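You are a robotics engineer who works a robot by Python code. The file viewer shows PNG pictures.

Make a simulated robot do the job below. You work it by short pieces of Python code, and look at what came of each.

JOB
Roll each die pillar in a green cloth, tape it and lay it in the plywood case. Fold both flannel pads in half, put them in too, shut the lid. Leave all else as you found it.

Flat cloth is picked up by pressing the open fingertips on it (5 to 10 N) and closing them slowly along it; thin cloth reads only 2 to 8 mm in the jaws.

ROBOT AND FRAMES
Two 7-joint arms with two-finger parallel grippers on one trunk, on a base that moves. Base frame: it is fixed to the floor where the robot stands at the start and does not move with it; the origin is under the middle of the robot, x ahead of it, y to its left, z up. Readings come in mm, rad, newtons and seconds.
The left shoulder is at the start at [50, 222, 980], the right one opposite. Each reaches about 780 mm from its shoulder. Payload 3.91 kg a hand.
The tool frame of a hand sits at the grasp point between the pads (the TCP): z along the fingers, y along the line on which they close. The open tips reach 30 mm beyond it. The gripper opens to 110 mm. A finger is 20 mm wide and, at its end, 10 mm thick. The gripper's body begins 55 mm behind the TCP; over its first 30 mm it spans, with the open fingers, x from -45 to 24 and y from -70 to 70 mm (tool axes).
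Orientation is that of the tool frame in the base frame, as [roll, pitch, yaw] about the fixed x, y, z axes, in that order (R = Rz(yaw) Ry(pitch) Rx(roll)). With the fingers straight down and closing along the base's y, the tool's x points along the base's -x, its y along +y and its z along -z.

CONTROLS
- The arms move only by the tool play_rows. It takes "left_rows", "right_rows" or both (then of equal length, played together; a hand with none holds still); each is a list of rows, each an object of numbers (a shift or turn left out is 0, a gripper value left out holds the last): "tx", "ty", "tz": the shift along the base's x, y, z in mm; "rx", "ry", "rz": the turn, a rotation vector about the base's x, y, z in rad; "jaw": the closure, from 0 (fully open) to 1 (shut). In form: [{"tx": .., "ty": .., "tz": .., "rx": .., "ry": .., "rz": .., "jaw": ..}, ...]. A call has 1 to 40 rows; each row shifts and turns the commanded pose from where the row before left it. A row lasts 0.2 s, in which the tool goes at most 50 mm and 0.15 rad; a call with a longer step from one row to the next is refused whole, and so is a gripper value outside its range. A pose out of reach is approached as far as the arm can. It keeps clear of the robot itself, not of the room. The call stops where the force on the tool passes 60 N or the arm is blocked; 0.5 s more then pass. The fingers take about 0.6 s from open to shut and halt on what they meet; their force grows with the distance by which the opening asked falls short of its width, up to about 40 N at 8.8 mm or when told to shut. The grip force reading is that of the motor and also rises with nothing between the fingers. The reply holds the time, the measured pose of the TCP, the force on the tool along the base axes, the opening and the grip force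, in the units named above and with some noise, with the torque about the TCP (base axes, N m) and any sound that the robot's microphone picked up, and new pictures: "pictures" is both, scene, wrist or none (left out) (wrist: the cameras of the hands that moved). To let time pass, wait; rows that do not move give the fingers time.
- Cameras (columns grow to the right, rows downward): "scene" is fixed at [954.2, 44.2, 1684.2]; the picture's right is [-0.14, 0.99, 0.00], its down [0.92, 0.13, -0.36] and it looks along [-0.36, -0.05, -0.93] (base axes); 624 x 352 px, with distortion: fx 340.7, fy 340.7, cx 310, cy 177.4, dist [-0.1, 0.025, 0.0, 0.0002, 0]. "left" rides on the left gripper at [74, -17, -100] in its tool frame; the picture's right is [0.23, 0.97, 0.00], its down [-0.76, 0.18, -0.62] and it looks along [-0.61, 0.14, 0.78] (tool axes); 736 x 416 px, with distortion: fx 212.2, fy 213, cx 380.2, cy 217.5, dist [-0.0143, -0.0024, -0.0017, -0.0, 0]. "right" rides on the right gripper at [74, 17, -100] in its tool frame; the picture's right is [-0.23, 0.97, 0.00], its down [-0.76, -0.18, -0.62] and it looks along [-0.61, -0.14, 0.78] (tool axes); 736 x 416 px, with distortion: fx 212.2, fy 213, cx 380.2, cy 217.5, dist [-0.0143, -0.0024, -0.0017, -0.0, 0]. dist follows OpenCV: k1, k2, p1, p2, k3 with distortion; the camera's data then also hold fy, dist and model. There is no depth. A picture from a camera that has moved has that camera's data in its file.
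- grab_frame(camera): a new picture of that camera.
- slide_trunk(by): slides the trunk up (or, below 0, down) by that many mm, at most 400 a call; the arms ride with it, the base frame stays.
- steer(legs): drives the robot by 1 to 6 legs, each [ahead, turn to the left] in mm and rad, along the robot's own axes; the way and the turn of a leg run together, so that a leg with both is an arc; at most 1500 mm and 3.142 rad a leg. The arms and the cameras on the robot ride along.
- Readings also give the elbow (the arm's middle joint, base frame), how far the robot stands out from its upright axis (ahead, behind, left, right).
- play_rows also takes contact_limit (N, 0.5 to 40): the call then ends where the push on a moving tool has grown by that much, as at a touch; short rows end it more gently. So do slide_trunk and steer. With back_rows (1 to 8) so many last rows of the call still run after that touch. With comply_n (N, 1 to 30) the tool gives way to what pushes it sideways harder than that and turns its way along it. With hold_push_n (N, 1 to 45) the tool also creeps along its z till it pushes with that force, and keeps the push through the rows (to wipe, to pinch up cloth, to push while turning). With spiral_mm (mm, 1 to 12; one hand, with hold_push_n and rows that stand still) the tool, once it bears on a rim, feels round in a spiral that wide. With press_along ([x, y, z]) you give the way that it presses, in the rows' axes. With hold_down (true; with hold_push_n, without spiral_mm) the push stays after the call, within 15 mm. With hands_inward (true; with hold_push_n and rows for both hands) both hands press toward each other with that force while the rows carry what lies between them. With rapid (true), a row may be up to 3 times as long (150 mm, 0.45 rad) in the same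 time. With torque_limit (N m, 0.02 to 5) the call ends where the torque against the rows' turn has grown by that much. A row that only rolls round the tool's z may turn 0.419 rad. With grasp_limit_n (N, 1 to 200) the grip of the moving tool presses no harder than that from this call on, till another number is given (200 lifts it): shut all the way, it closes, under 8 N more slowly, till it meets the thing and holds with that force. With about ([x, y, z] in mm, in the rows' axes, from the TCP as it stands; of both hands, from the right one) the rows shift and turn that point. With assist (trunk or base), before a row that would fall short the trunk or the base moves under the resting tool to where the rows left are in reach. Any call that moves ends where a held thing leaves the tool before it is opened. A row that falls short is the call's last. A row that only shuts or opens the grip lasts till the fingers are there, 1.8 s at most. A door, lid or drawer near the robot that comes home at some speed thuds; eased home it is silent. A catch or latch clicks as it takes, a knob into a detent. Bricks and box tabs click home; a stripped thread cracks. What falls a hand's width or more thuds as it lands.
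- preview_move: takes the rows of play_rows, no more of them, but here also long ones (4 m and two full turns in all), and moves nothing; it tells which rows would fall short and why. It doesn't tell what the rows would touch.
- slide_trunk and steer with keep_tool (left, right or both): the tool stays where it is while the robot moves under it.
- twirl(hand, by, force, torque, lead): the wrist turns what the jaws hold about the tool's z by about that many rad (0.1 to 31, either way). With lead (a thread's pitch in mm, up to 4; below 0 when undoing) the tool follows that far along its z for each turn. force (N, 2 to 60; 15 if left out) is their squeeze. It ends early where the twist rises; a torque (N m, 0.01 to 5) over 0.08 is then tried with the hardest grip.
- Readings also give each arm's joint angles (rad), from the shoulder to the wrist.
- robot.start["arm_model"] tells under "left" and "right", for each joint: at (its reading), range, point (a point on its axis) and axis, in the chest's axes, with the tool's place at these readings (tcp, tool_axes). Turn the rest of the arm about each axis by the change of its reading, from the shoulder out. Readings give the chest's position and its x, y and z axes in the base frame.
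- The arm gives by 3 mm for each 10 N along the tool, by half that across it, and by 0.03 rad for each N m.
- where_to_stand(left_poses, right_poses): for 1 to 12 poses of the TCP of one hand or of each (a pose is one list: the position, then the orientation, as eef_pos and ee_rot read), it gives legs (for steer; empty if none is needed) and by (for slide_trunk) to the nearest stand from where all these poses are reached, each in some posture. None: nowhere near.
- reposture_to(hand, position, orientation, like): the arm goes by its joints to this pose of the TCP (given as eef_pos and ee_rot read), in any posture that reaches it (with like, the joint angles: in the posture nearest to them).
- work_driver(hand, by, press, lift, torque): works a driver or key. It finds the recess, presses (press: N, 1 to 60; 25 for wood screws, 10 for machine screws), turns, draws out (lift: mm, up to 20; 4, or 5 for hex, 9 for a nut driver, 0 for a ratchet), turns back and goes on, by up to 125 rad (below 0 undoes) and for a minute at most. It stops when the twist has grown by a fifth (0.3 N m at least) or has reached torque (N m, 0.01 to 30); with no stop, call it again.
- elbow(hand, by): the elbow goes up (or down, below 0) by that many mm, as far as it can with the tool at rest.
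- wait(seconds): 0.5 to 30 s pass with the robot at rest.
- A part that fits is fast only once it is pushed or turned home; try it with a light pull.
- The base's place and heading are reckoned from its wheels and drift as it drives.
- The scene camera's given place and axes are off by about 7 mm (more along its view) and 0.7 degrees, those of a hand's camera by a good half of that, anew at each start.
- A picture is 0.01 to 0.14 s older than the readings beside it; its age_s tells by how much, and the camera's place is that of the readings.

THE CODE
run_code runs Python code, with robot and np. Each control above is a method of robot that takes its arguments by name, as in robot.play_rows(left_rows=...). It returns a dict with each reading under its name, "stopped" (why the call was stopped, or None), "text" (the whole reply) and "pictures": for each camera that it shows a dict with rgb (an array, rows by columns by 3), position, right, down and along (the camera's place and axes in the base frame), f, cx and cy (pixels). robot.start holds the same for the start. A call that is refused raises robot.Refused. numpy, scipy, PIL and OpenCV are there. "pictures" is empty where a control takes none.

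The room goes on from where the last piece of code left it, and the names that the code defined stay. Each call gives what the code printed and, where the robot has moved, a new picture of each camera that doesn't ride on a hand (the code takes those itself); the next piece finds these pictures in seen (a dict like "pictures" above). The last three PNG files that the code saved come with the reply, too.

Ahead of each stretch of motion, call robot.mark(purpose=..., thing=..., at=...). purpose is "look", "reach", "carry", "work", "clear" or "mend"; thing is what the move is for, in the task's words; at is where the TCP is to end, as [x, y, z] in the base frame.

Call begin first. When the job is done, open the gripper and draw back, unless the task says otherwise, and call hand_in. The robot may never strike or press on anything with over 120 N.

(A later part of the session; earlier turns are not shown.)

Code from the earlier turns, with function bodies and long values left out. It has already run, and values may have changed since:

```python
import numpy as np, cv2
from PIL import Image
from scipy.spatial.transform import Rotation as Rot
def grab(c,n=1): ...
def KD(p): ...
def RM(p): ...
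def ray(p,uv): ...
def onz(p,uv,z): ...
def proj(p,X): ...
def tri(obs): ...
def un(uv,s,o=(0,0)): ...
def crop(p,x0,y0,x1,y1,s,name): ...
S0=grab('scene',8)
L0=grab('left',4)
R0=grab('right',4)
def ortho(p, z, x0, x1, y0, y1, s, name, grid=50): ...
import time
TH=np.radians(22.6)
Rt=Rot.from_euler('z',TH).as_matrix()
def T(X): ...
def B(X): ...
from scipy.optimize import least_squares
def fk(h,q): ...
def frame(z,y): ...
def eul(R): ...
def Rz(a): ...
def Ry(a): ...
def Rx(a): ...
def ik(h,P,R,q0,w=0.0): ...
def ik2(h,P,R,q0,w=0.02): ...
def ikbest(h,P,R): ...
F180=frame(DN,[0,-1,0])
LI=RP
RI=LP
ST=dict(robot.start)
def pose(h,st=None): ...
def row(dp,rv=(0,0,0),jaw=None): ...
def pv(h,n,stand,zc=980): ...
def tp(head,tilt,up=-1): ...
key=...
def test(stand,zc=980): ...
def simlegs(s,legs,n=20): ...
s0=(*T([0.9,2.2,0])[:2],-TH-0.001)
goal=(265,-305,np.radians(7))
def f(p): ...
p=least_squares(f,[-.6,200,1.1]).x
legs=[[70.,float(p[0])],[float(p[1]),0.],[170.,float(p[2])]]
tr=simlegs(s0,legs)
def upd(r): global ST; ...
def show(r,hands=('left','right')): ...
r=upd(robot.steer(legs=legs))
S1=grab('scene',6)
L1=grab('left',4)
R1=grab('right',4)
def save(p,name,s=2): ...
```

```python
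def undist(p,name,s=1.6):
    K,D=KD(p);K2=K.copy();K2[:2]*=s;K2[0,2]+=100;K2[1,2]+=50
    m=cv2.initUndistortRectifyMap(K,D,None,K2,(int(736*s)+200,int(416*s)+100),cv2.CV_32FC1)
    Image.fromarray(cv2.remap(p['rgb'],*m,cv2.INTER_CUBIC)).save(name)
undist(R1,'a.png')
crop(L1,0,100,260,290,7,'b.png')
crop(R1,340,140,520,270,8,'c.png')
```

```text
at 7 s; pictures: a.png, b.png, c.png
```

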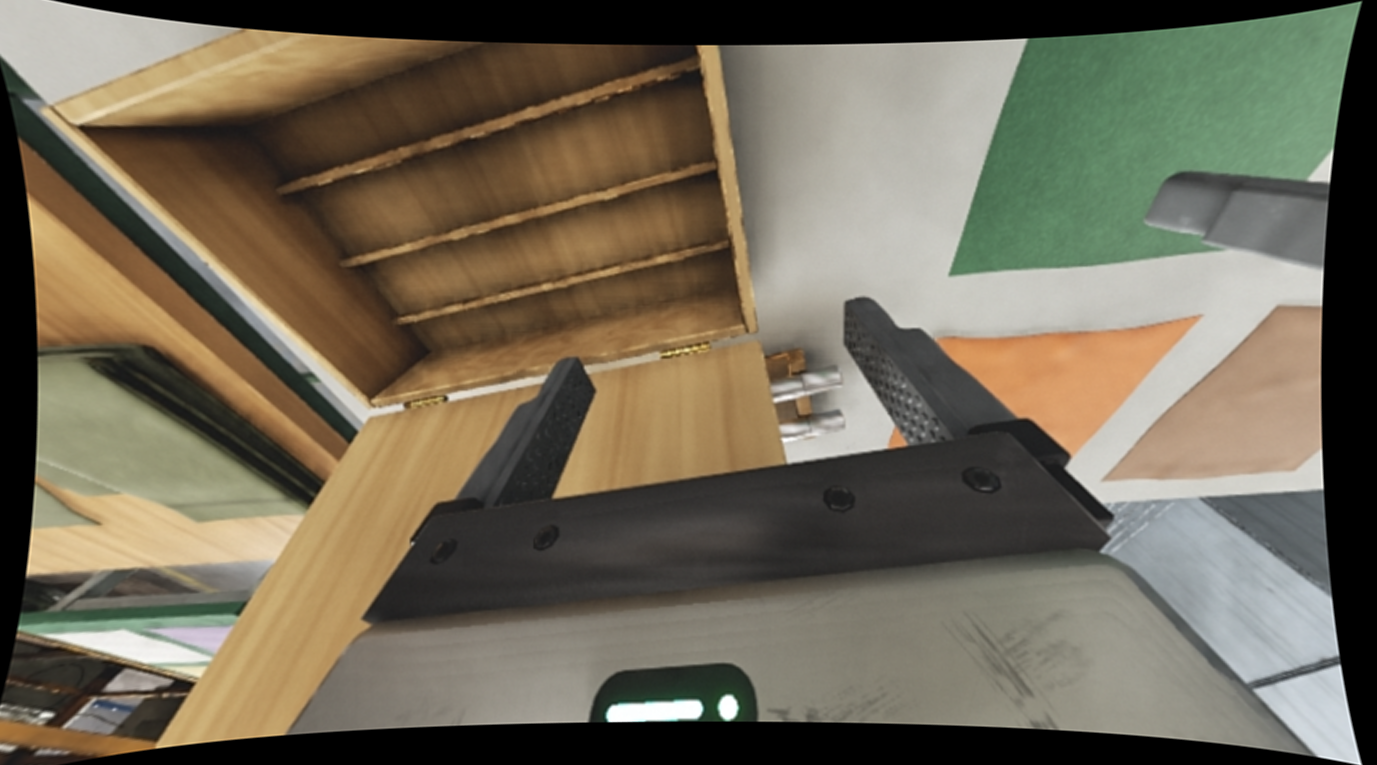

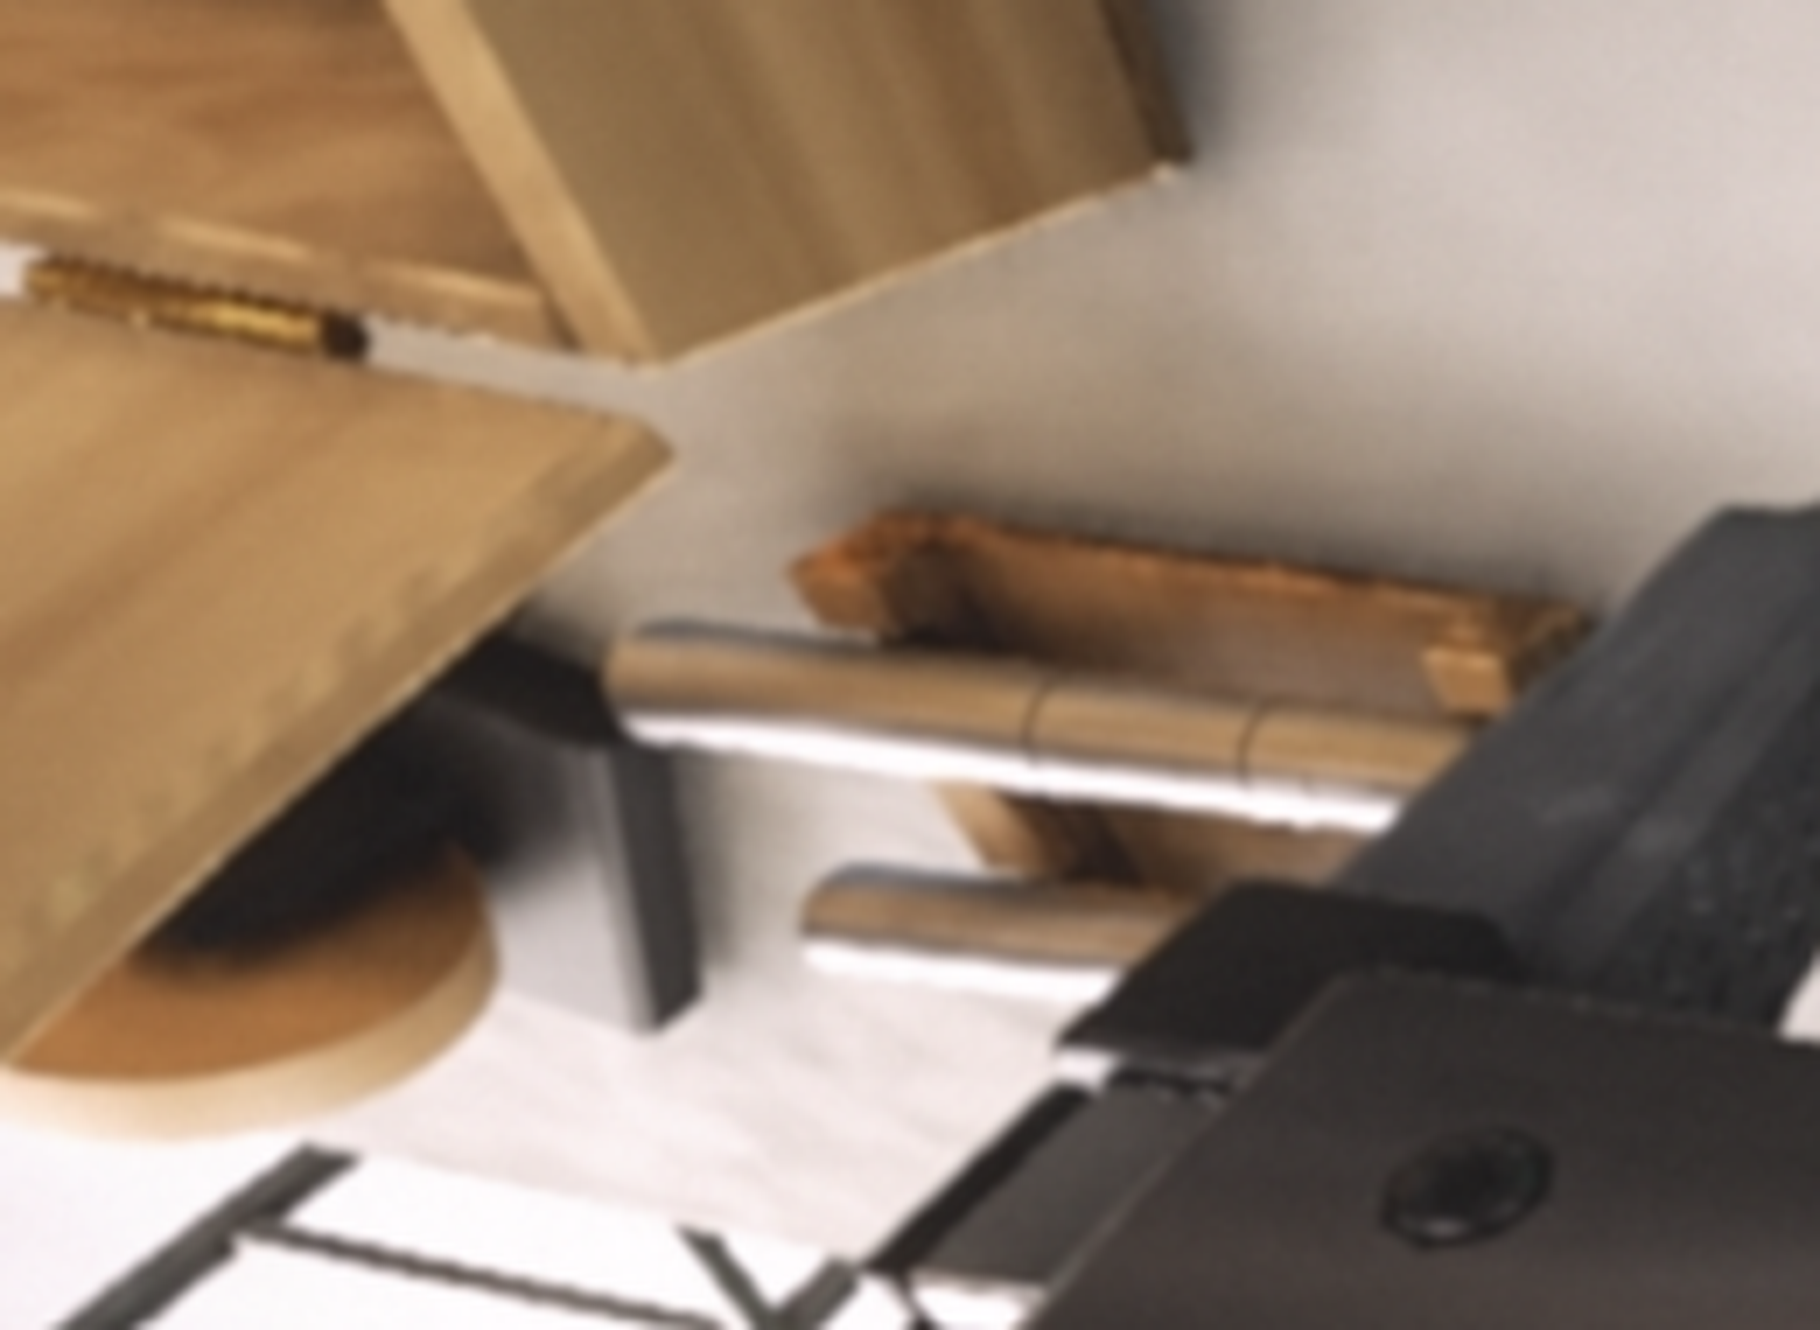

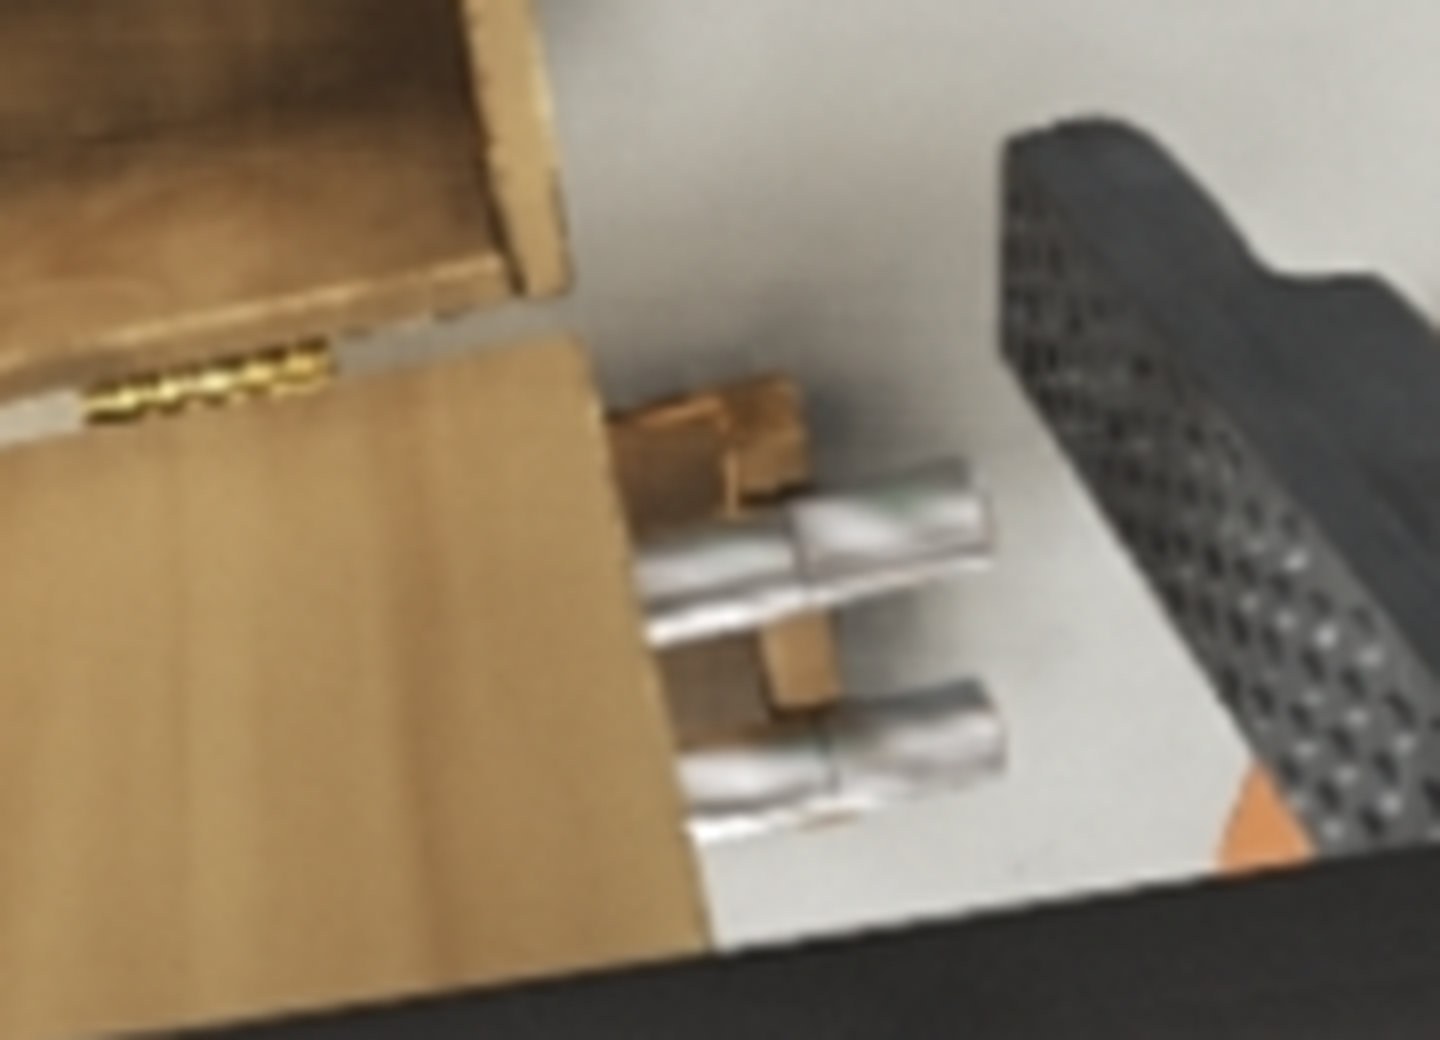

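```python
def tag(p,cam,st,ep):
    p['cam']=cam;p['ep']=ep
    if cam!='scene': p['tool']=pose(cam,st)
    return p
tag(S0,'scene',None,0);tag(S1,'scene',None,0);tag(L0,'left',robot.start,0);tag(R0,'right',robot.start,0);tag(L1,'left',ST,1);tag(R1,'right',ST,1)
OBS=[]
def add(p,s,o=(0,0),sig=0.6,**k):
    for n,uv in k.items(): OBS.append((p,n,un(uv,s,o),sig))
add(S0,3,sig=.4,g1a=(983,424),g1b=(1236,366),g1c=(1327,592),g1d=(1056,665),g2a=(1299,350),g2b=(1524,298),g2c=(1634,505),g2d=(1397,572),oa=(1086,733),ob=(1365,658),oc=(1482,975),ba=(1431,634),bb=(1675,567),bc=(1815,855),bd=(1552,946))
add(L0,2,g1b=(944,320),g1c=(917,545),g2a=(1055,299),g2c=(1268,505),bb=(1241,546))
add(R0,2,g1b=(1380,114),g1c=(1337,385),ob=(1338,428),ba=(1421,392),bd=(1367,541),oc=(1305,563))
add(L1,2,g1b=(1257,117),g1d=(651,354),g2a=(1338,171),g2d=(1030,472),g2c=(1229,536),oa=(643,430),ob=(926,505),bb=(1176,573))
add(R1,2,g1d=(1059,283),ob=(1354,334),ba=(1430,324),bd=(1241,535),bc=(1448,516))
add(L1,7,(0,100),Cfl=(655,372));add(R1,8,(340,140),Cfl=(573,290))
add(S0,7,(70,140),sig=.7,Cnr=(366,435),Cnl=(1265,110),Cfr=(475,990));add(L0,6,(0,200),sig=1,Cnr=(10,588),Cnl=(738,408));add(R1,2,sig=1,Cnr=(22,110),Cfr=(343,445))
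TIP={'left':[((10,-55),(587,310)),((-10,-55),(588,365)),((10,55),(925,383)),((-10,55),(901,428))],'right':[((10,-55),(600,387)),((-10,-55),(621,427)),((10,55),(931,315)),((-10,55),(930,365))]}
STIP=[(pose('left',ST),-60,(1031,533),1),(pose('left',robot.start),60,(1198,262),0),(pose('right',robot.start),-60,(755,172),0)]
CAL=dict(scene=np.zeros(6),left=np.zeros(6),right=np.zeros(6));DR={0:np.zeros(3),1:np.zeros(3)};EP=1
def drift(X,d,vec=False):
    R=Rot.from_euler('z',d[2]).as_matrix();c=np.array([367.,-181,0])
    return np.array(X)@R.T if vec else (np.array(X)-c)@R.T+c+[d[0],d[1],0]
def cal(p,C=None,D=None):
    C=C or CAL;D=D or DR;c=C[p['cam']];M=RM(p);q=dict(p)
    pos=p['position']+c[:3]@M;M=Rot.from_rotvec(c[3:]).as_matrix()@M
    d=D[p['ep']];pos=drift(pos,d);M=drift(M,d,True)
    q.update(position=pos,right=M[0],down=M[1],along=M[2]);return q
def bundle():
    global CAL,DR,PTS,ZT
    names=sorted({o[1] for o in OBS});X0=[]
    for n in names:
        ob=[(o[0],o[2]) for o in OBS if o[1]==n]
        X0.append(tri(ob)[0] if len(ob)>1 else onz(*ob[0],801))
    def unpack(x): return dict(scene=x[:6],left=x[6:12],right=x[12:18]),{0:x[18:21],1:np.zeros(3)},x[21],x[22:24],dict(zip(names,x[24:].reshape(-1,3)))
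    def res(x):
        C,D,zt,tp_,P=unpack(x);r=[];cc={}
        for p,n,uv,s in OBS:
            if id(p) not in cc: cc[id(p)]=cal(p,C,D)
            r+=list((proj(cc[id(p)],P[n])-uv)/s)
        for p in (L1,R1):
            t,R=p['tool']
            for (a,b),uv in TIP[p['cam']]: r+=list((proj(cc[id(p)],t+R@[a*tp_[0]/10,b,tp_[1]])-un(uv,2))/1.5)
        for (t,R),b,uv,ep in STIP: r+=list((proj(cc[id(S0)],drift(t+R@[0,b,30],D[ep]))-un(uv,3))/1.2)
        for n in names:
            if n[0] in 'gob': r.append((P[n][2]-zt-(0 if n[0]=='g' else 1))/1.0)
        r+=list(C['scene']/np.r_[4,4,7,[.008]*3])+list(C['left']/np.r_[2.5,2.5,4,[.005]*3])+list(C['right']/np.r_[2.5,2.5,4,[.005]*3])+list(D[0]/[10,10,.02])+[(tp_[0]-10)/1.5,(tp_[1]-30)/1.]
        return np.array(r)
    x0=np.r_[np.zeros(21),801,10,30,np.ravel(X0)]
    s=least_squares(res,x0,x_scale='jac',loss='soft_l1')
    CAL,DR,ZT,tp_,PTS=unpack(s.x)
    print('rms',np.sqrt(np.mean(s.fun**2)),'ZT',ZT,'tip',tp_,'drift',DR[0]*[1,1,57.3])
    for k,c in CAL.items(): print(k,c[:3],np.degrees(c[3:]))
    print({n:T(v).round(1).tolist() for n,v in PTS.items()})
    print([(o[0]['cam'],o[1],s.fun[2*i:2*i+2].round(1).tolist()) for i,o in enumerate(OBS) if np.abs(s.fun[2*i:2*i+2]).max()>2])
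    print(s.fun[2*len(OBS):2*len(OBS)+22].round(1))
# the scene camera is tied to the present odometry frame
S0['ep']=1;S1['ep']=1
bundle()
```

```text
rms 0.633339824267524 ZT 802.7671700269676 tip [ 9.39 28.28] drift [ 9.93  1.36 -0.39]
scene [ -5.62   4.74 -12.62] [ 0.2   0.12 -0.32]
left [ 0.63 -1.48  5.91] [ 0.35 -0.02 -0.13]
right [-1.16 -0.1   3.83] [-0.36 -0.34  0.33]
{'Cfl': [717.1, -367.5, 894.0], 'Cfr': [754.0, -712.4, 893.4], 'Cnl': [510.0, -391.2, 896.2], 'Cnr': [550.2, -732.4, 896.1], 'ba': [790.9, 167.2, 803.7], 'bb': [795.4, 436.2, 803.3], 'bc': [1073.6, 431.2, 803.9], 'bd': [1070.6, 160.4, 803.6], 'g1a': [477.9, -170.6, 802.8], 'g1b': [480.4, 94.8, 803.0], 'g1c': [726.7, 90.5, 803.1], 'g1d': [725.4, -174.3, 802.4], 'g2a': [478.7, 165.7, 802.1], 'g2b': [479.7, 429.9, 802.8], 'g2c': [727.2, 427.2, 803.2], 'g2d': [726.0, 162.4, 802.6], 'oa': [791.6, -167.2, 804.6], 'ob': [793.9, 98.7, 803.8], 'oc': [1074.0, 91.3, 803.7]}
[]
[ 0.5  0.5  0.6  0.1 -0.5 -0.2 -0.3 -0.9 -0.1 -1.   0.4 -0.  -0.4  0.5 -0.4  1.4 -0.5 -3.   1.  -1.1 -0.7 -0.9]
at 7 s; pictures: none, as the robot has not moved
```

```python
def tT(*obs):
    X,r=tri([(cal(p),uv) for p,uv in obs]);return T(X).round(1),r
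def oT(p,uv,z): return T(onz(cal(p),uv,z))
def pT(p,X): return proj(cal(p),B(X))
oS=(140,240)
p1r=tT((S0,un((889,447),8,oS)),(L1,un((632,685),7,(0,100))));p1l=tT((S0,un((1482,172),8,oS)),(R1,un((982,505),8,(340,140))))
p2r=tT((S0,un((975,652),8,oS)),(L1,un((828,918),7,(0,100))));p2l=tT((S0,un((1570,360),8,oS)),(R1,un((995,725),8,(340,140))))
print(p1r,p1l,np.linalg.norm(p1r[0]-p1l[0]));print(p2r,p2l,np.linalg.norm(p2r[0]-p2l[0]))
print('disp base corner',tT((S0,un((801,625),8,oS)),(L1,un((600,745),7,(0,100)))))
print('disp far corner',oT(L1,un((700,995),7,(0,100)),802),oT(L1,un((652,1035),7,(0,100)),822))
print('lid hinge corner',tT((L1,un((640,420),7,(0,100))),(R1,un((575,335),8,(340,140)))))
for z in (1080,1095,1110):
    P=oT(S0,un([(140,1165),(1470,675)],7,(70,140)),z);print('lid',z,P.round(0).tolist(),np.linalg.norm(P[0]-P[1]))
def cyl(a,b,r,n=24):
    a=np.array(a,float);b=np.array(b,float);d=(b-a)/np.linalg.norm(b-a);e=np.cross(d,[0,0,1]);e/=np.linalg.norm(e);f=np.cross(e,d)
    t=np.linspace(0,2*np.pi,n+1)[:,None]
    return [c+r*(np.cos(t)*e+np.sin(t)*f) for c in np.linspace(a,b,5)]
def overlay(p,box,s,lines,name):
    x0,y0,x1,y1=box
    im=np.array(Image.fromarray(p['rgb'][y0:y1,x0:x1]).resize(((x1-x0)*s,(y1-y0)*s),Image.LANCZOS))
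    for L in lines:
        uv=(pT(p,np.array(L,float))-[x0,y0]+.5)*s-.5
        cv2.polylines(im,[np.clip(uv,-1e4,1e4).round().astype(np.int32)],False,(255,0,0),1,cv2.LINE_AA)
    if name: Image.fromarray(im).save(name)
    return im
ln=cyl(p1r[0],p1l[0],11)+cyl(p2r[0],p2l[0],11)
overlay(L1,(60,150,240,260),8,ln,'a.png');overlay(R1,(400,170,490,260),10,ln,'b.png');overlay(S0,(240,250,345,335),10,ln,'c.png')
```

```text
(array([ 844.4, -469.6,  837.9]), array([0.7, 0.7])) (array([ 810.6, -273.7,  829.6]), array([0.2, 0.2])) 198.9676858185771
(array([ 907.8, -458. ,  835.6]), array([1.3, 1.3])) (array([ 872.5, -263.2,  831.8]), array([0., 0.])) 198.00901494628977
disp base corner (array([ 887.7, -509.1,  819.9]), array([0.6, 0.6]))
disp far corner [1002.84 -549.65  802.  ] [ 993.09 -539.74  822.  ]
lid hinge corner (array([ 722.4, -367.8,  897.8]), array([0.2, 0.2]))
lid 1080 [[812.0, -716.0, 1080.0], [773.0, -358.0, 1080.0]] 359.76589480328056
lid 1095 [[814.0, -707.0, 1095.0], [777.0, -358.0, 1095.0]] 350.9805462640166
lid 1110 [[816.0, -697.0, 1110.0], [780.0, -357.0, 1110.0]] 342.1951977247529
at 7 s; pictures: a.png, b.png, c.png
```

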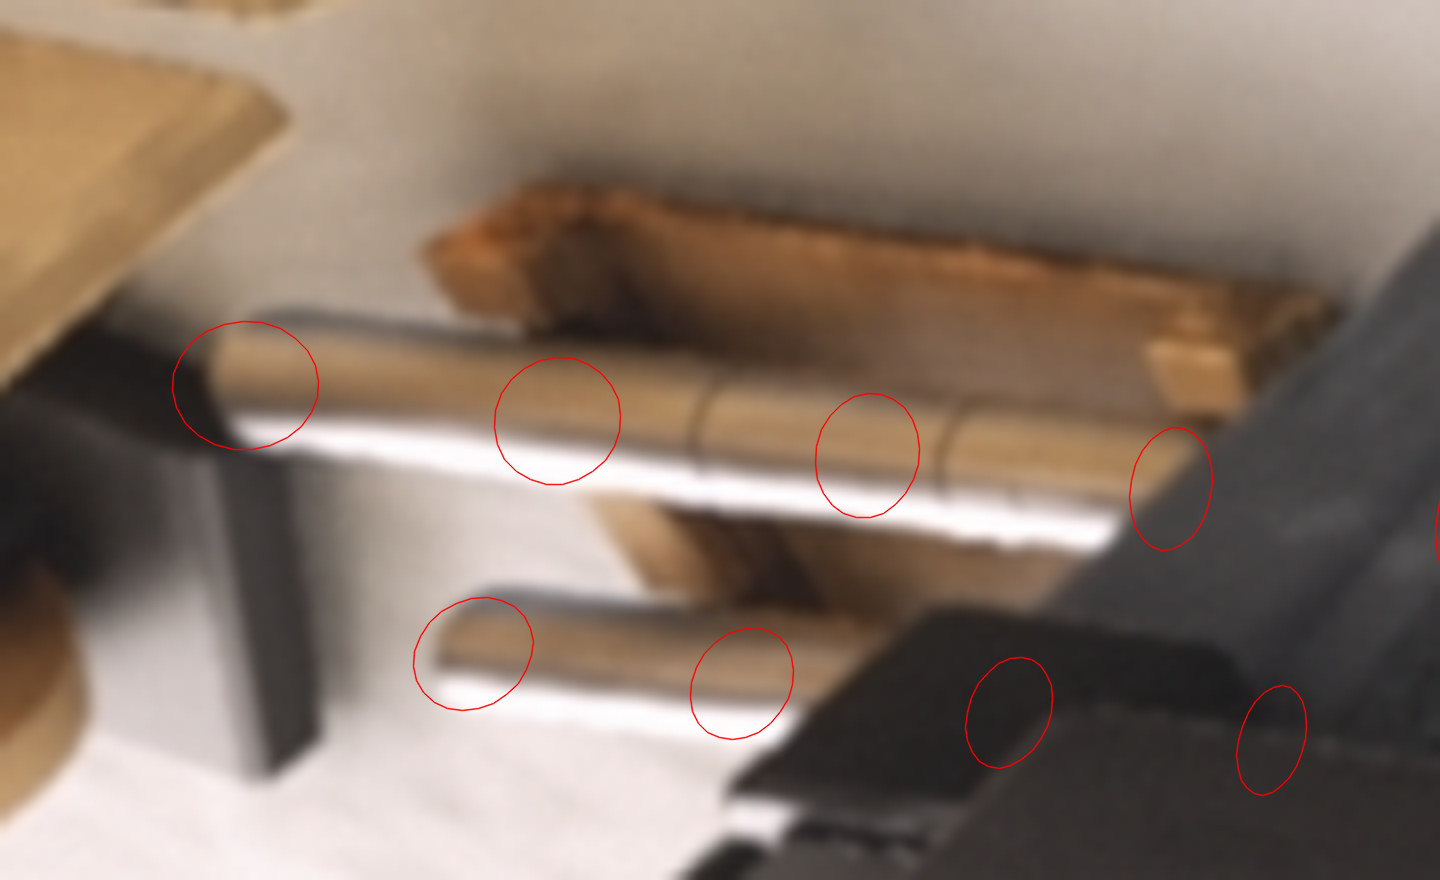

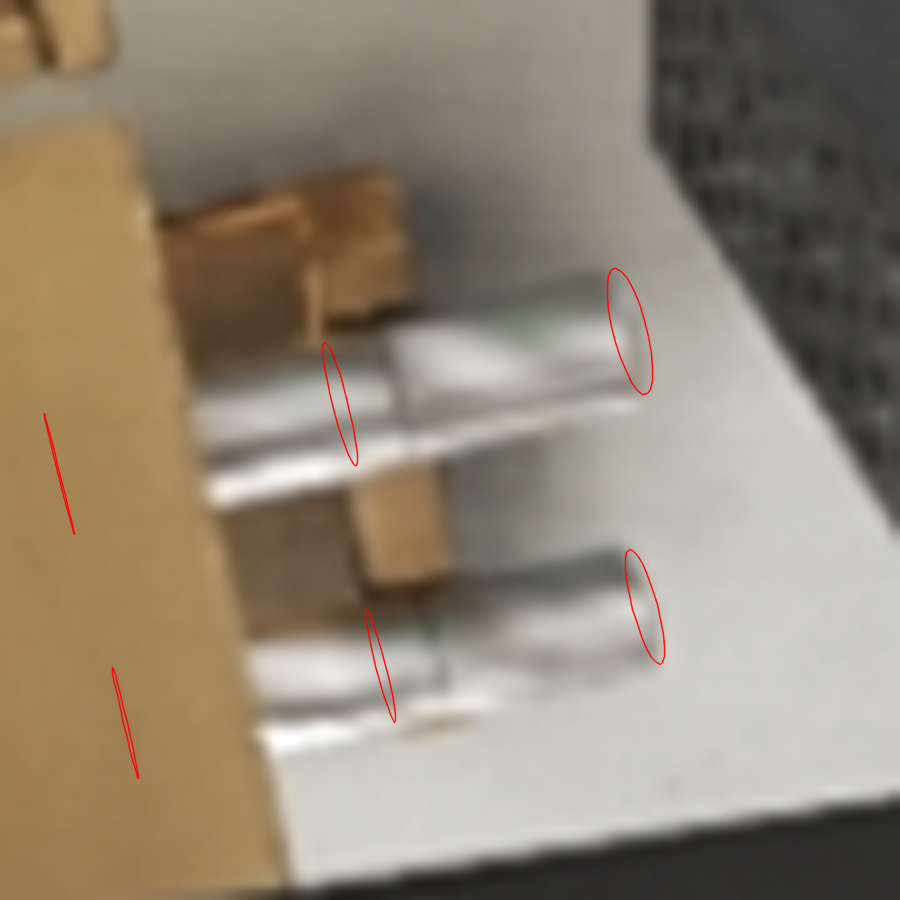

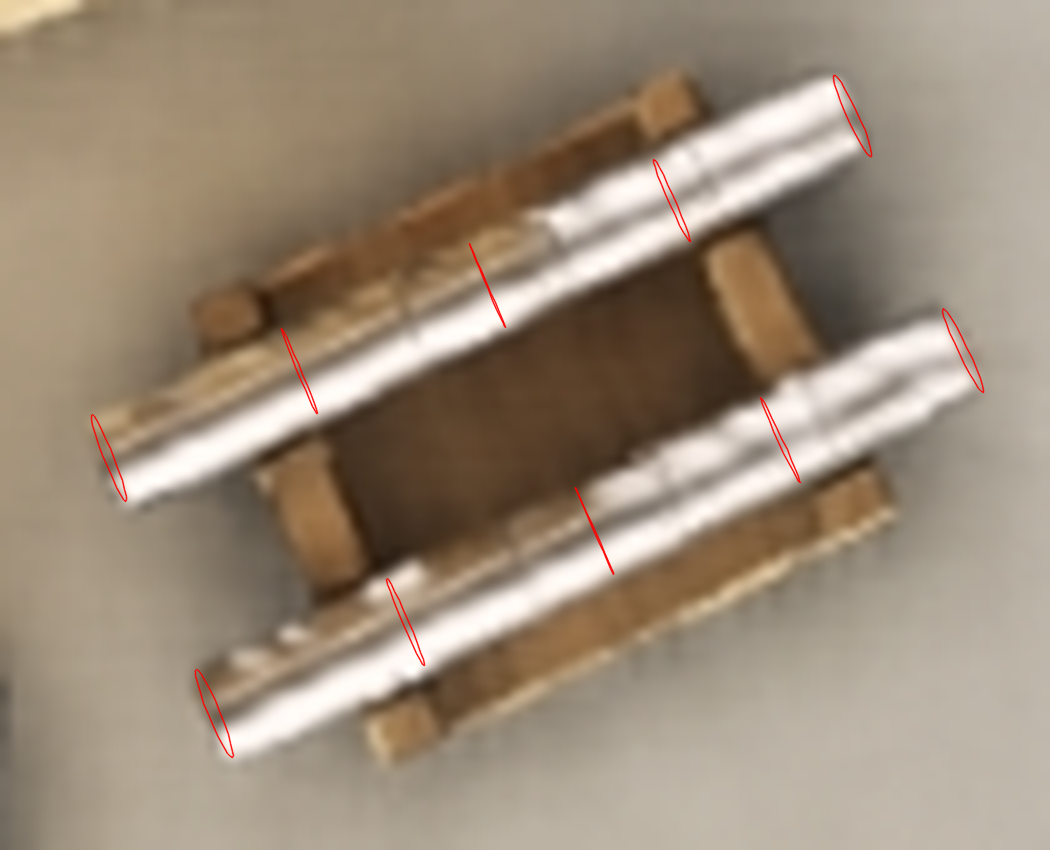

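```python
from scipy.interpolate import PchipInterpolator
from scipy.spatial.transform import Slerp
def poseT(h,st=None):
    P,R=pose(h,st);return T(P),Rt.T@R
def jw(gap): return float(np.clip(1-gap/110.,0,1))
JAW={'left':0.,'right':0.}
def dense(h,wps,v=42,w=0.135,start=None):
    P0,R0_=start or poseT(h)
    Ps=[P0];Rs=[R0_];Js=[JAW[h]]
    for wp in wps:
        Ps.append(np.array(wp[0],float) if wp[0] is not None else Ps[-1]);Rs.append(wp[1] if len(wp)>1 and wp[1] is not None else Rs[-1]);Js.append(wp[2] if len(wp)>2 and wp[2] is not None else Js[-1])
    s=[0]
    for i in range(1,len(Ps)):
        vv=wps[i-1][3] if len(wps[i-1])>3 else v
        s.append(s[-1]+max(np.linalg.norm(Ps[i]-Ps[i-1])/vv,Rot.from_matrix(Rs[i]@Rs[i-1].T).magnitude()/w,0.3))
    s=np.array(s);fp=PchipInterpolator(s,np.array(Ps));fr=Slerp(s,Rot.from_matrix(np.array(Rs)))
    return s[-1],lambda t:(fp(t),fr(np.clip(t,0,s[-1])).as_matrix(),np.interp(t,s,Js))
def plan(v=42,w=0.135,start={},**hw):
    D={h:dense(h,wps,v,w,start.get(h)) for h,wps in hw.items()}
    n=int(np.ceil(max(d[0] for d in D.values())))+1
    while True:
        g=np.ones(n);
        if n>=4: g[0]=g[-1]=.5
        tt=np.r_[0,np.cumsum(g)]/g.sum();out={};ok=True
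        for h,(L,f) in D.items():
            P,R,J=f(np.minimum(tt*L,L));out[h]=(P,R,J)
            dp=np.linalg.norm(np.diff(P,axis=0),axis=1);dr=(Rot.from_matrix(R[1:])*Rot.from_matrix(R[:-1]).inv()).magnitude()
            if dp.max()>49 or dr.max()>.148: ok=False
        if ok: return out
        n+=1
def rows_of(pl):
    o={}
    for h,(P,R,J) in pl.items():
        rs=[]
        for i in range(1,len(P)):
            rs.append(row(B(P[i]-P[i-1]),B(Rot.from_matrix(R[i]@R[i-1].T).as_rotvec()),J[i] if abs(J[i]-J[i-1])>1e-6 else None))
        o[h+'_rows']=rs
    return o
def obox(c,ax,hs): return (np.array(c,float),np.array(ax,float),np.array(hs,float))
CA=6.5;Rc=Rz(CA);CC=np.array([633.,-551,0])
def cbox(du,dv,z,hs): return obox(CC+Rc@[du,dv,0]+[0,0,z],Rc,hs)
lidR=Rc@Ry(15.5)
OB={'lid':obox(CC+Rc@[111,0,0]+[0,0,897]+lidR@[3,0,104],lidR,[6,174,106]),
 'front':cbox(-100,0,848,[5,173,48]),'back':cbox(100,0,848,[5,173,48]),'wl':cbox(0,168,848,[104,5,48]),'wr':cbox(0,-168,848,[104,5,48]),
 'table':obox([785,-170,785],np.eye(3),[342,690,17]),
 'disp':obox([925,-590,840],Rz(-15),[60,65,45]),'roll':obox([945,-570,890],Rz(-15),[15,42,45])}
def bpts(x,y,z,n=(3,5,3)): return np.stack(np.meshgrid(*[np.linspace(*a,k) for a,k in zip((x,y,z),n)]),-1).reshape(-1,3)
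def hand_pts(h,jaw):
    g=55*(1-jaw);e=max(72,g+28);cy=-17 if h=='left' else 17
    return np.vstack([bpts((-10,10),(g,g+10),(-20,30),(2,2,4)),bpts((-10,10),(-g-10,-g),(-20,30),(2,2,4)),bpts((-12,12),(-g-20,g+20),(-55,-30),(2,2,2)),
      bpts((-24,24),(-e,e),(-85,-55),(2,9,2)),bpts((-45,-24),(-20,20),(-85,-55),(2,3,2)),bpts((-32,32),(-66,66),(-120,-75),(3,7,3)),bpts((55,92),(cy-20,cy+20),(-135,-88),(2,3,3)),bpts((-38,38),(-38,38),(-160,-120),(3,3,2))])
def dbox(X,b):
    q=np.abs((X-b[0])@b[1])-b[2];return np.linalg.norm(np.maximum(q,0),axis=1)+np.minimum(q.max(1),0)
def chest(st=None):
    st=st or ST;return T(st['chest position']),Rt.T@np.array(st['chest axes']).T
def check(pl,skip=(),verbose=True,q0=None):
    c,Rch=chest();res={}
    for h,(P,R,J) in pl.items():
        q=np.array((q0 or {}).get(h,ST[h+'_joint angles']));mins={};emax=0
        for i in range(len(P)):
            q,e=ik2(h,Rch.T@(P[i]-c),Rch.T@R[i],q,2.0);emax=max(emax,e)
            pts=fk(h,q)[2]@Rch.T+c
            arm=np.vstack([np.linspace(pts[1],pts[3],8),np.linspace(pts[3],pts[5],10)])
            X=hand_pts(h,J[i])@R[i].T+P[i]
            for n,b in OB.items():
                if n in skip: continue
                for part,d in (('hand',dbox(X,b).min()),('arm',dbox(arm,b).min()-52)):
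                    if d<mins.get((n,part),(1e9,))[0]: mins[(n,part)]=(round(d),i)
        res[h]=q
        if verbose: print(h,'rows',len(P)-1,'ikerr %.1f'%emax,'q',q.round(2),'elbow',pts[3].round(0),{k:v for k,v in mins.items() if v[0]<45})
    return res
def prev(pl):
    rs=rows_of(pl);n=len(next(iter(rs.values())))
    if n>40:
        idx=np.unique(np.linspace(0,n,41).round().astype(int));rs=rows_of({h:tuple(a[idx] for a in v) for h,v in pl.items()})
    print(robot.preview_move(**rs)['text'])
def run(pl,quiet=False,**kw):
    rs=rows_of(pl);n=len(next(iter(rs.values())))
    k=int(np.ceil(n/40));cuts=np.linspace(0,n,k+1).round().astype(int)
    for a,b in zip(cuts[:-1],cuts[1:]):
        r=upd(robot.play_rows(**{x:y[a:b] for x,y in rs.items()},**kw))
        for h in pl: JAW[h]=float(pl[h][2][b])
        if r['stopped']: print(r['text']);break
    if not quiet:
        show(r,list(pl))
        for h in pl: print('  err',(poseT(h)[0]-pl[h][0][-1]).round(1),np.degrees(Rot.from_matrix(poseT(h)[1]@pl[h][1][-1].T).magnitude()).round(2))
    return r
def mark(p,t,at): robot.mark(purpose=p,thing=t,at=B(at).round(0).tolist())
def look(h,n=3): return tag(grab(h,n),h,ST,EP)
Rp1=Rz(9.8)@Rx(-32)@LI
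d1=Rz(9.8)@[0,1,0];c1=np.array([827.3,-373,830.5])
tip1=c1+8*d1+[0,0,-6];G1=tip1-29*Rp1[:,2];PG1=G1-70*Rp1[:,2]
pl=plan(left=[([740,-190,965],Rz(-30)@Rx(-15)@LI,jw(70)),(PG1,Rp1,jw(46))])
q=check(pl);prev(pl)
pl2=plan(left=[(G1,Rp1)],start={'left':(PG1,Rp1)});pl2['left'][2][:]=jw(46);check(pl2,q0=q)
print(G1,PG1)
```

```text
left rows 14 ikerr 0.0 q [ 1.89  0.13 -1.84  1.04 -0.82  1.11 -0.74] elbow [ 576.  -32. 1069.] {}
every row is in reach
left rows 3 ikerr 0.0 q [ 1.79  0.02 -1.88  0.97 -0.85  1.02 -0.75] elbow [ 588.  -63. 1037.] {('lid', 'hand'): (18, 3), ('back', 'hand'): (38, 3), ('wl', 'hand'): (39, 3), ('table', 'hand'): (16, 3)}
[ 823.32 -349.97  849.09] [ 817.01 -313.42  908.46]
at 7 s; pictures: scene
```

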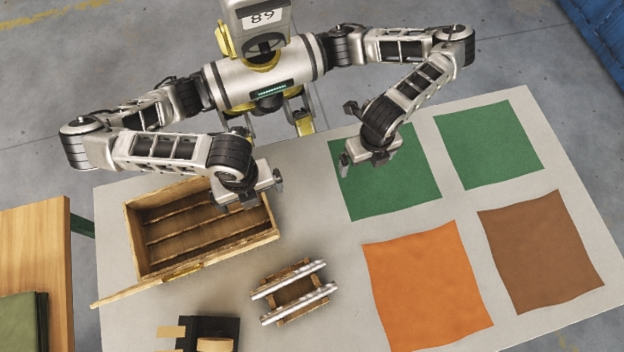

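```python
t0=time.time()
mark('reach','first die pillar',G1)
r=run(pl);print(time.time()-t0, r['chest position'])
L2=look('left')
ln=cyl(c1-99*d1,c1+99*d1,12.5)
overlay(L2,(0,0,736,416),2,ln,'a.png')
```

```text
stopped: None t 10.2
left T [ 817.2 -314.5  908.4] z [ 0.09 -0.52 -0.85] y [-0.98 -0.17  0.  ] F [0.6 0.5 1.6] gap 45.1 gf 0.1 q [1.892, 0.124, -1.834, 1.038, -0.82, 1.117, -0.737] el [ 577.  -33. 1069.]
  err [ 0.2 -1.1 -0.1] 0.28
2.0109405517578125 [371.5, -181.7, 979.6]
at 10 s; pictures: scene, a.png
```

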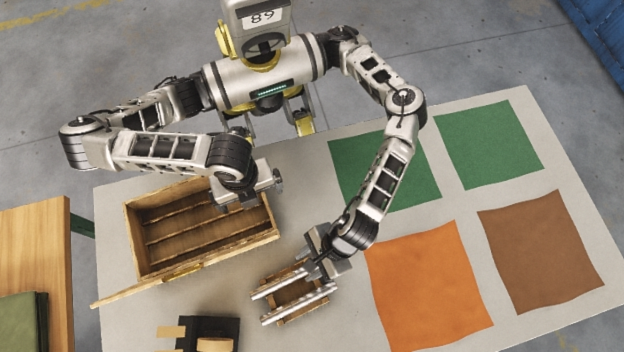

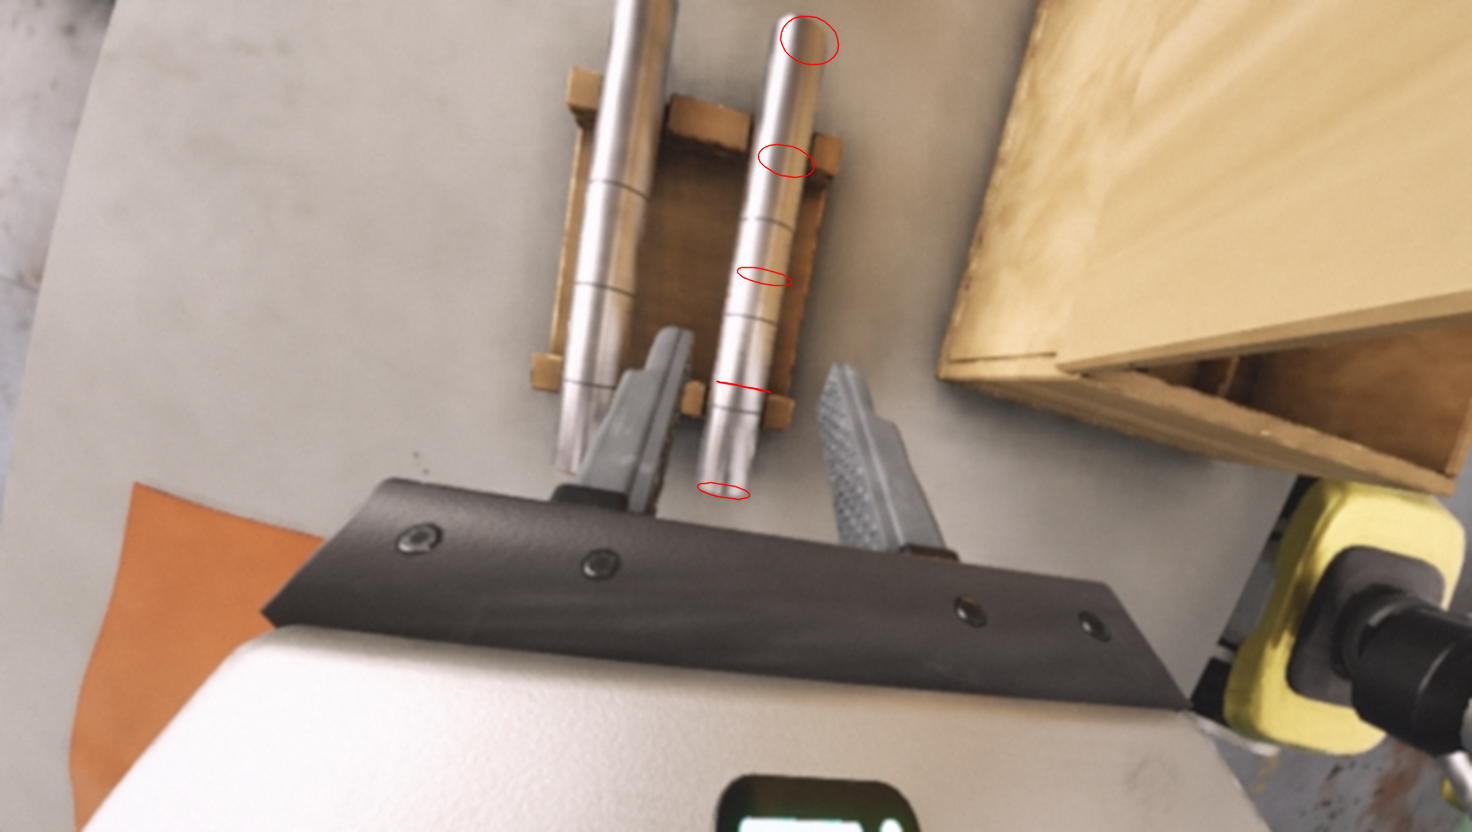

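```python
crop(L2,250,0,450,260,5,'a.png');crop(L2,450,130,736,270,6,'b.png')
```

```text
at 10 s; pictures: a.png, b.png
```

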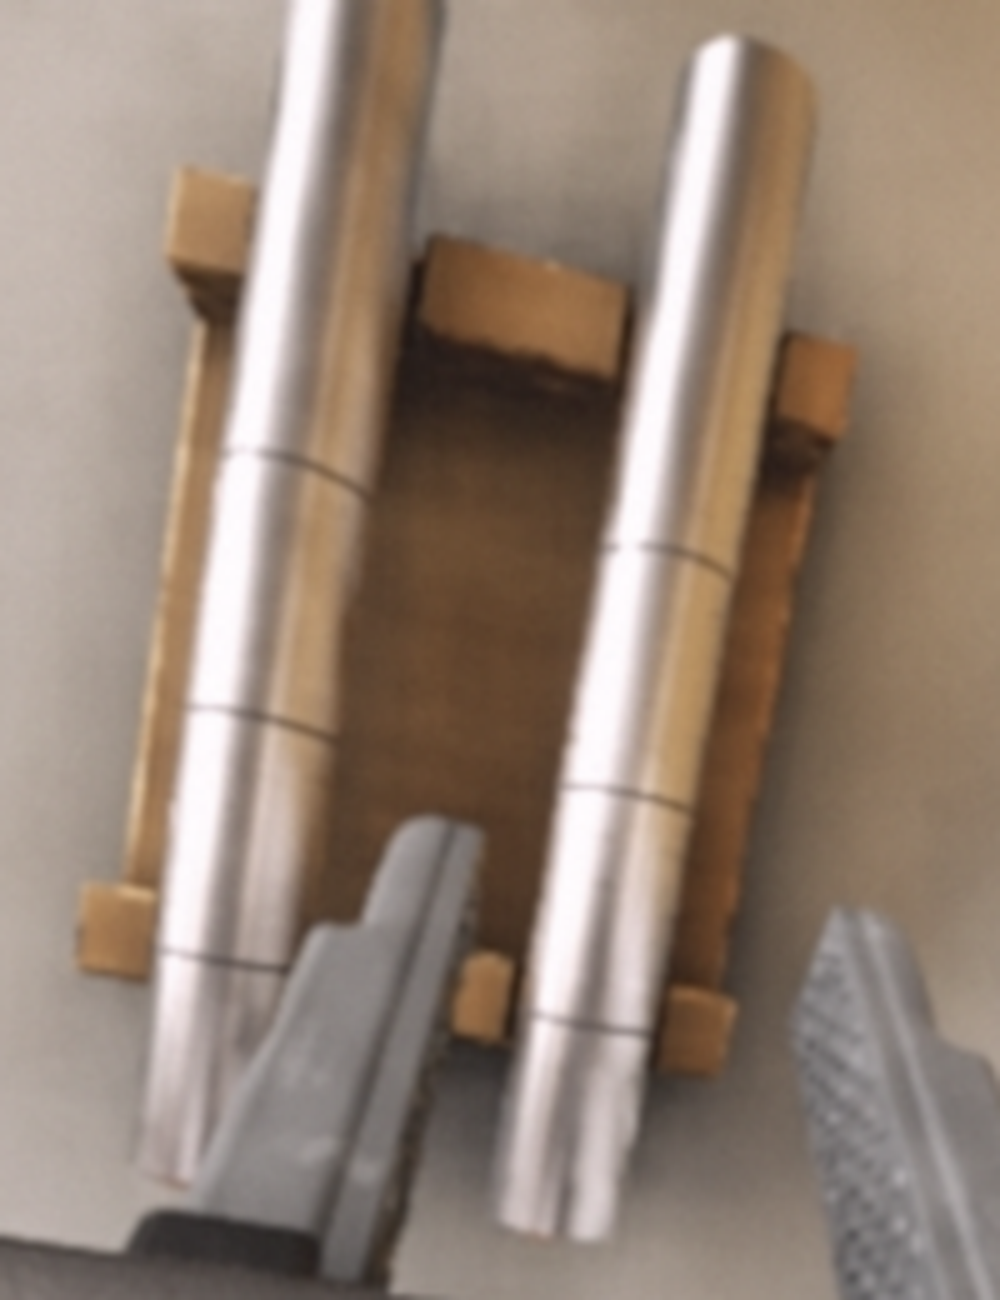

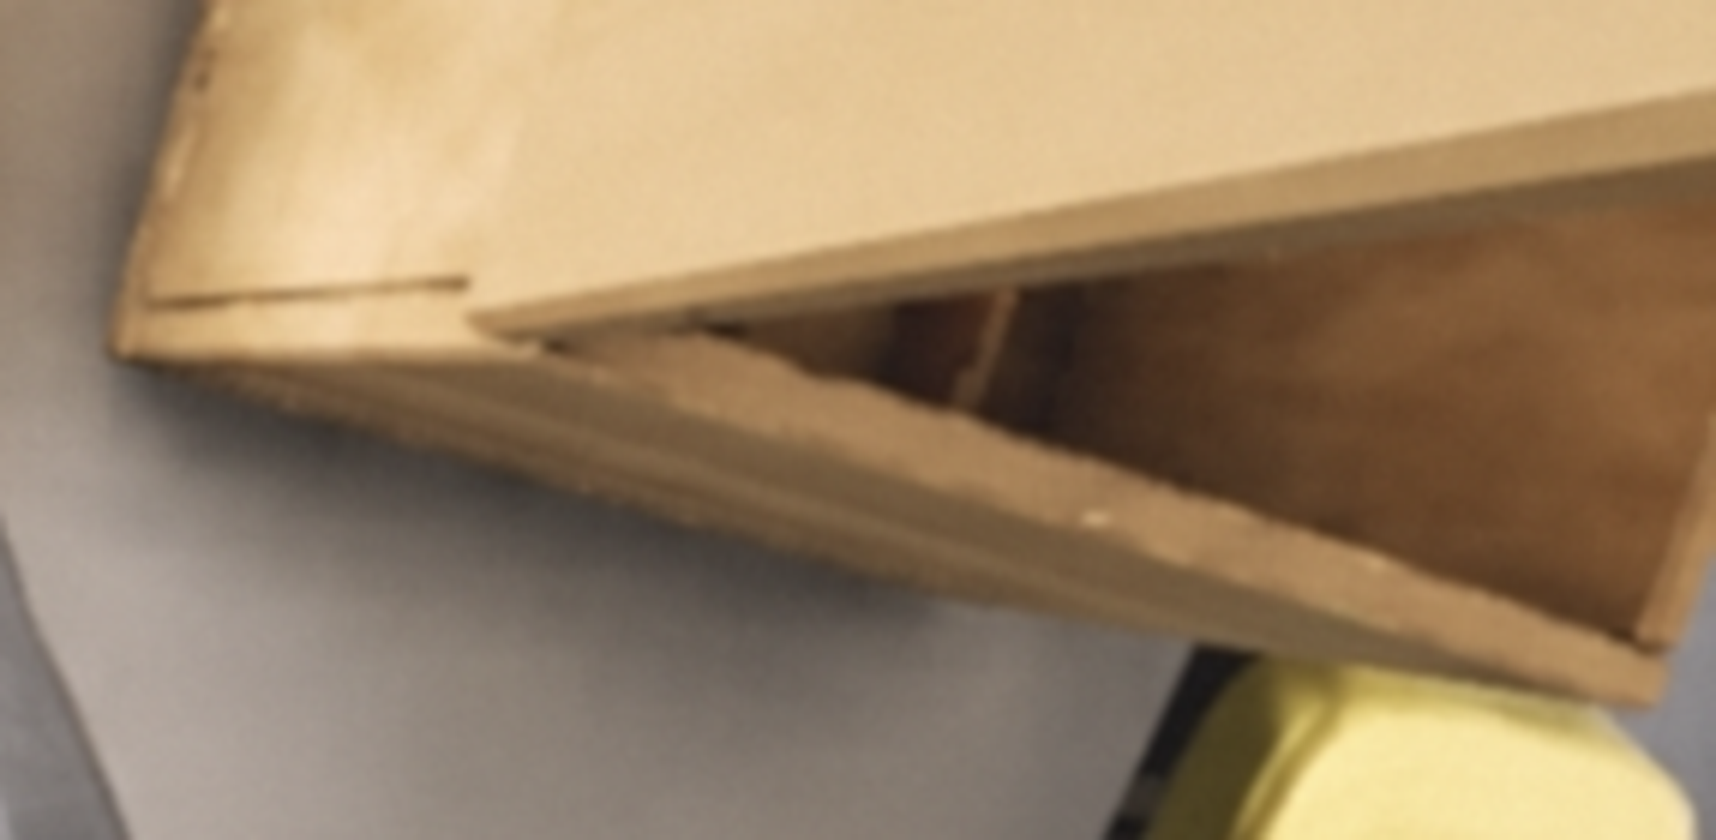

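```python
add(L2,2,oa=(135,482));add(L2,6,(450,130),sig=.8,Cfl=(540,360),Cnl=(1660,708),Cb=(112,356));add(L1,7,(0,100),Cb=(1192,162))
add(L2,5,(250,0),Ka=(857,345),Kb=(738,1000));add(L1,7,(0,100),Ka=(783,572));add(R1,8,(340,140),Kc=(808,432));add(L2,5,(250,0),Kc=(716,1073));add(L1,7,(0,100),Kb=(1421,648),Kc=(1505,655))
bundle()
def fitcyl(sil,c0,a0,r0=12.5):
    def res(x):
        c=np.array([x[0],c0[1],x[1]]);d=Rz(x[2])@[0,1,0];r=[]
        for p,uv in sil:
            q=cal(p);o=T(q['position']);rr=T(ray(q,uv));n=np.cross(rr,d);n/=np.linalg.norm(n)
            r.append(abs((c-o)@n)-x[3])
        return r
    s=least_squares(res,[c0[0],c0[2],a0,r0]);print(s.x,s.fun.round(1));return s.x
o=(250,0)
s1=[(L2,un(u,5,o)) for u in [(672,130),(603,545),(561,785),(525,1015),(497,1200),(816,130),(738,578),(695,808),(657,1035)]]
s1+=[(R1,un(u,10,(400,170))) for u in [(600,270),(630,410),(400,322),(400,462)]]+[(L1,un(u,8,(60,150))) for u in [(720,362),(700,508),(960,392),(950,535),(320,312)]]
f1=fitcyl(s1,c1,9.8)
s2=[(L2,un(u,5,o)) for u in [(283,20),(222,455),(186,705),(157,950),(138,1150),(445,20),(377,497),(338,742)]]
s2+=[(R1,un(u,10,(400,170))) for u in [(620,545),(640,680),(280,750)]]+[(L1,un(u,8,(60,150))) for u in [(500,585),(480,715),(780,750)]]
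f2=fitcyl(s2,[890,-362,830],10)
print('ends',oT(L2,un((750,40),5,o),f1[1]+12),oT(L2,un((555,1240),5,o),f1[1]-2))
```

```text
rms 31.941279916168764 ZT 796.7399824324324 tip [ 9.39 27.31] drift [ 5.23  1.91 -0.31]
scene [ -6.64   3.73 -23.34] [ 0.4   0.05 -0.31]
left [ 0.92 -1.06  5.53] [0.44 0.   0.08]
right [-0.56 -0.18  3.25] [-0.07 -0.12  0.47]
{'Cb': [717.6, -366.5, 804.4], 'Cfl': [717.4, -366.7, 895.9], 'Cfr': [757.5, -719.0, 891.9], 'Cnl': [509.9, -392.9, 894.8], 'Cnr': [550.5, -737.9, 895.2], 'Ka': [816.0, -442.2, 828.4], 'Kb': [792.8, -326.6, 827.0], 'Kc': [791.2, -312.1, 825.4], 'ba': [795.1, 174.4, 797.4], 'bb': [799.4, 449.1, 797.3], 'bc': [1083.2, 444.3, 797.7], 'bd': [1079.8, 168.3, 797.6], 'g1a': [476.7, -169.2, 796.7], 'g1b': [478.9, 99.7, 797.5], 'g1c': [729.7, 96.4, 797.5], 'g1d': [728.6, -173.2, 797.6], 'g2a': [476.9, 172.1, 796.2], 'g2b': [478.6, 441.4, 796.7], 'g2c': [729.8, 439.9, 797.1], 'g2d': [729.2, 169.6, 796.7], 'oa': [831.4, -172.0, 765.4], 'ob': [798.3, 104.8, 797.9], 'oc': [1083.2, 98.0, 797.8]}
[('scene', 'oa', [0.2, 39.4]), ('left', 'oa', [-2.7, 1.4]), ('right', 'Cfl', [2.2, 0.0]), ('left', 'oa', [413.8, 98.4])]
[ 0.2  0.1  0.2 -0.3 -0.5 -0.2 -0.4 -0.8 -0.2 -1.2  0.4 -0.2 -0.1  0.5 -0.2  1.4 -0.8 -3.6  0.4 -2.2  0.3 -1.6]
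[829.81 833.74  11.19  12.15] [-0.4 -0.3  0.3  0.1 -0.3 -0.1 -0.  -0.5 -0.1  0.1 -0.3 -0.4 -0.6  0.4  1.1  0.4  0.5  0.2]
[891.46 834.98  11.19  12.24] [-0.7 -0.2  0.5  0.3 -0.4 -0.1  0.1 -0.6  0.3  0.2 -0.9  0.2  0.6  0.6]
ends [ 850.39 -465.34  845.74] [ 809.82 -272.19  831.74]
at 10 s; pictures: none, as the robot has not moved
```

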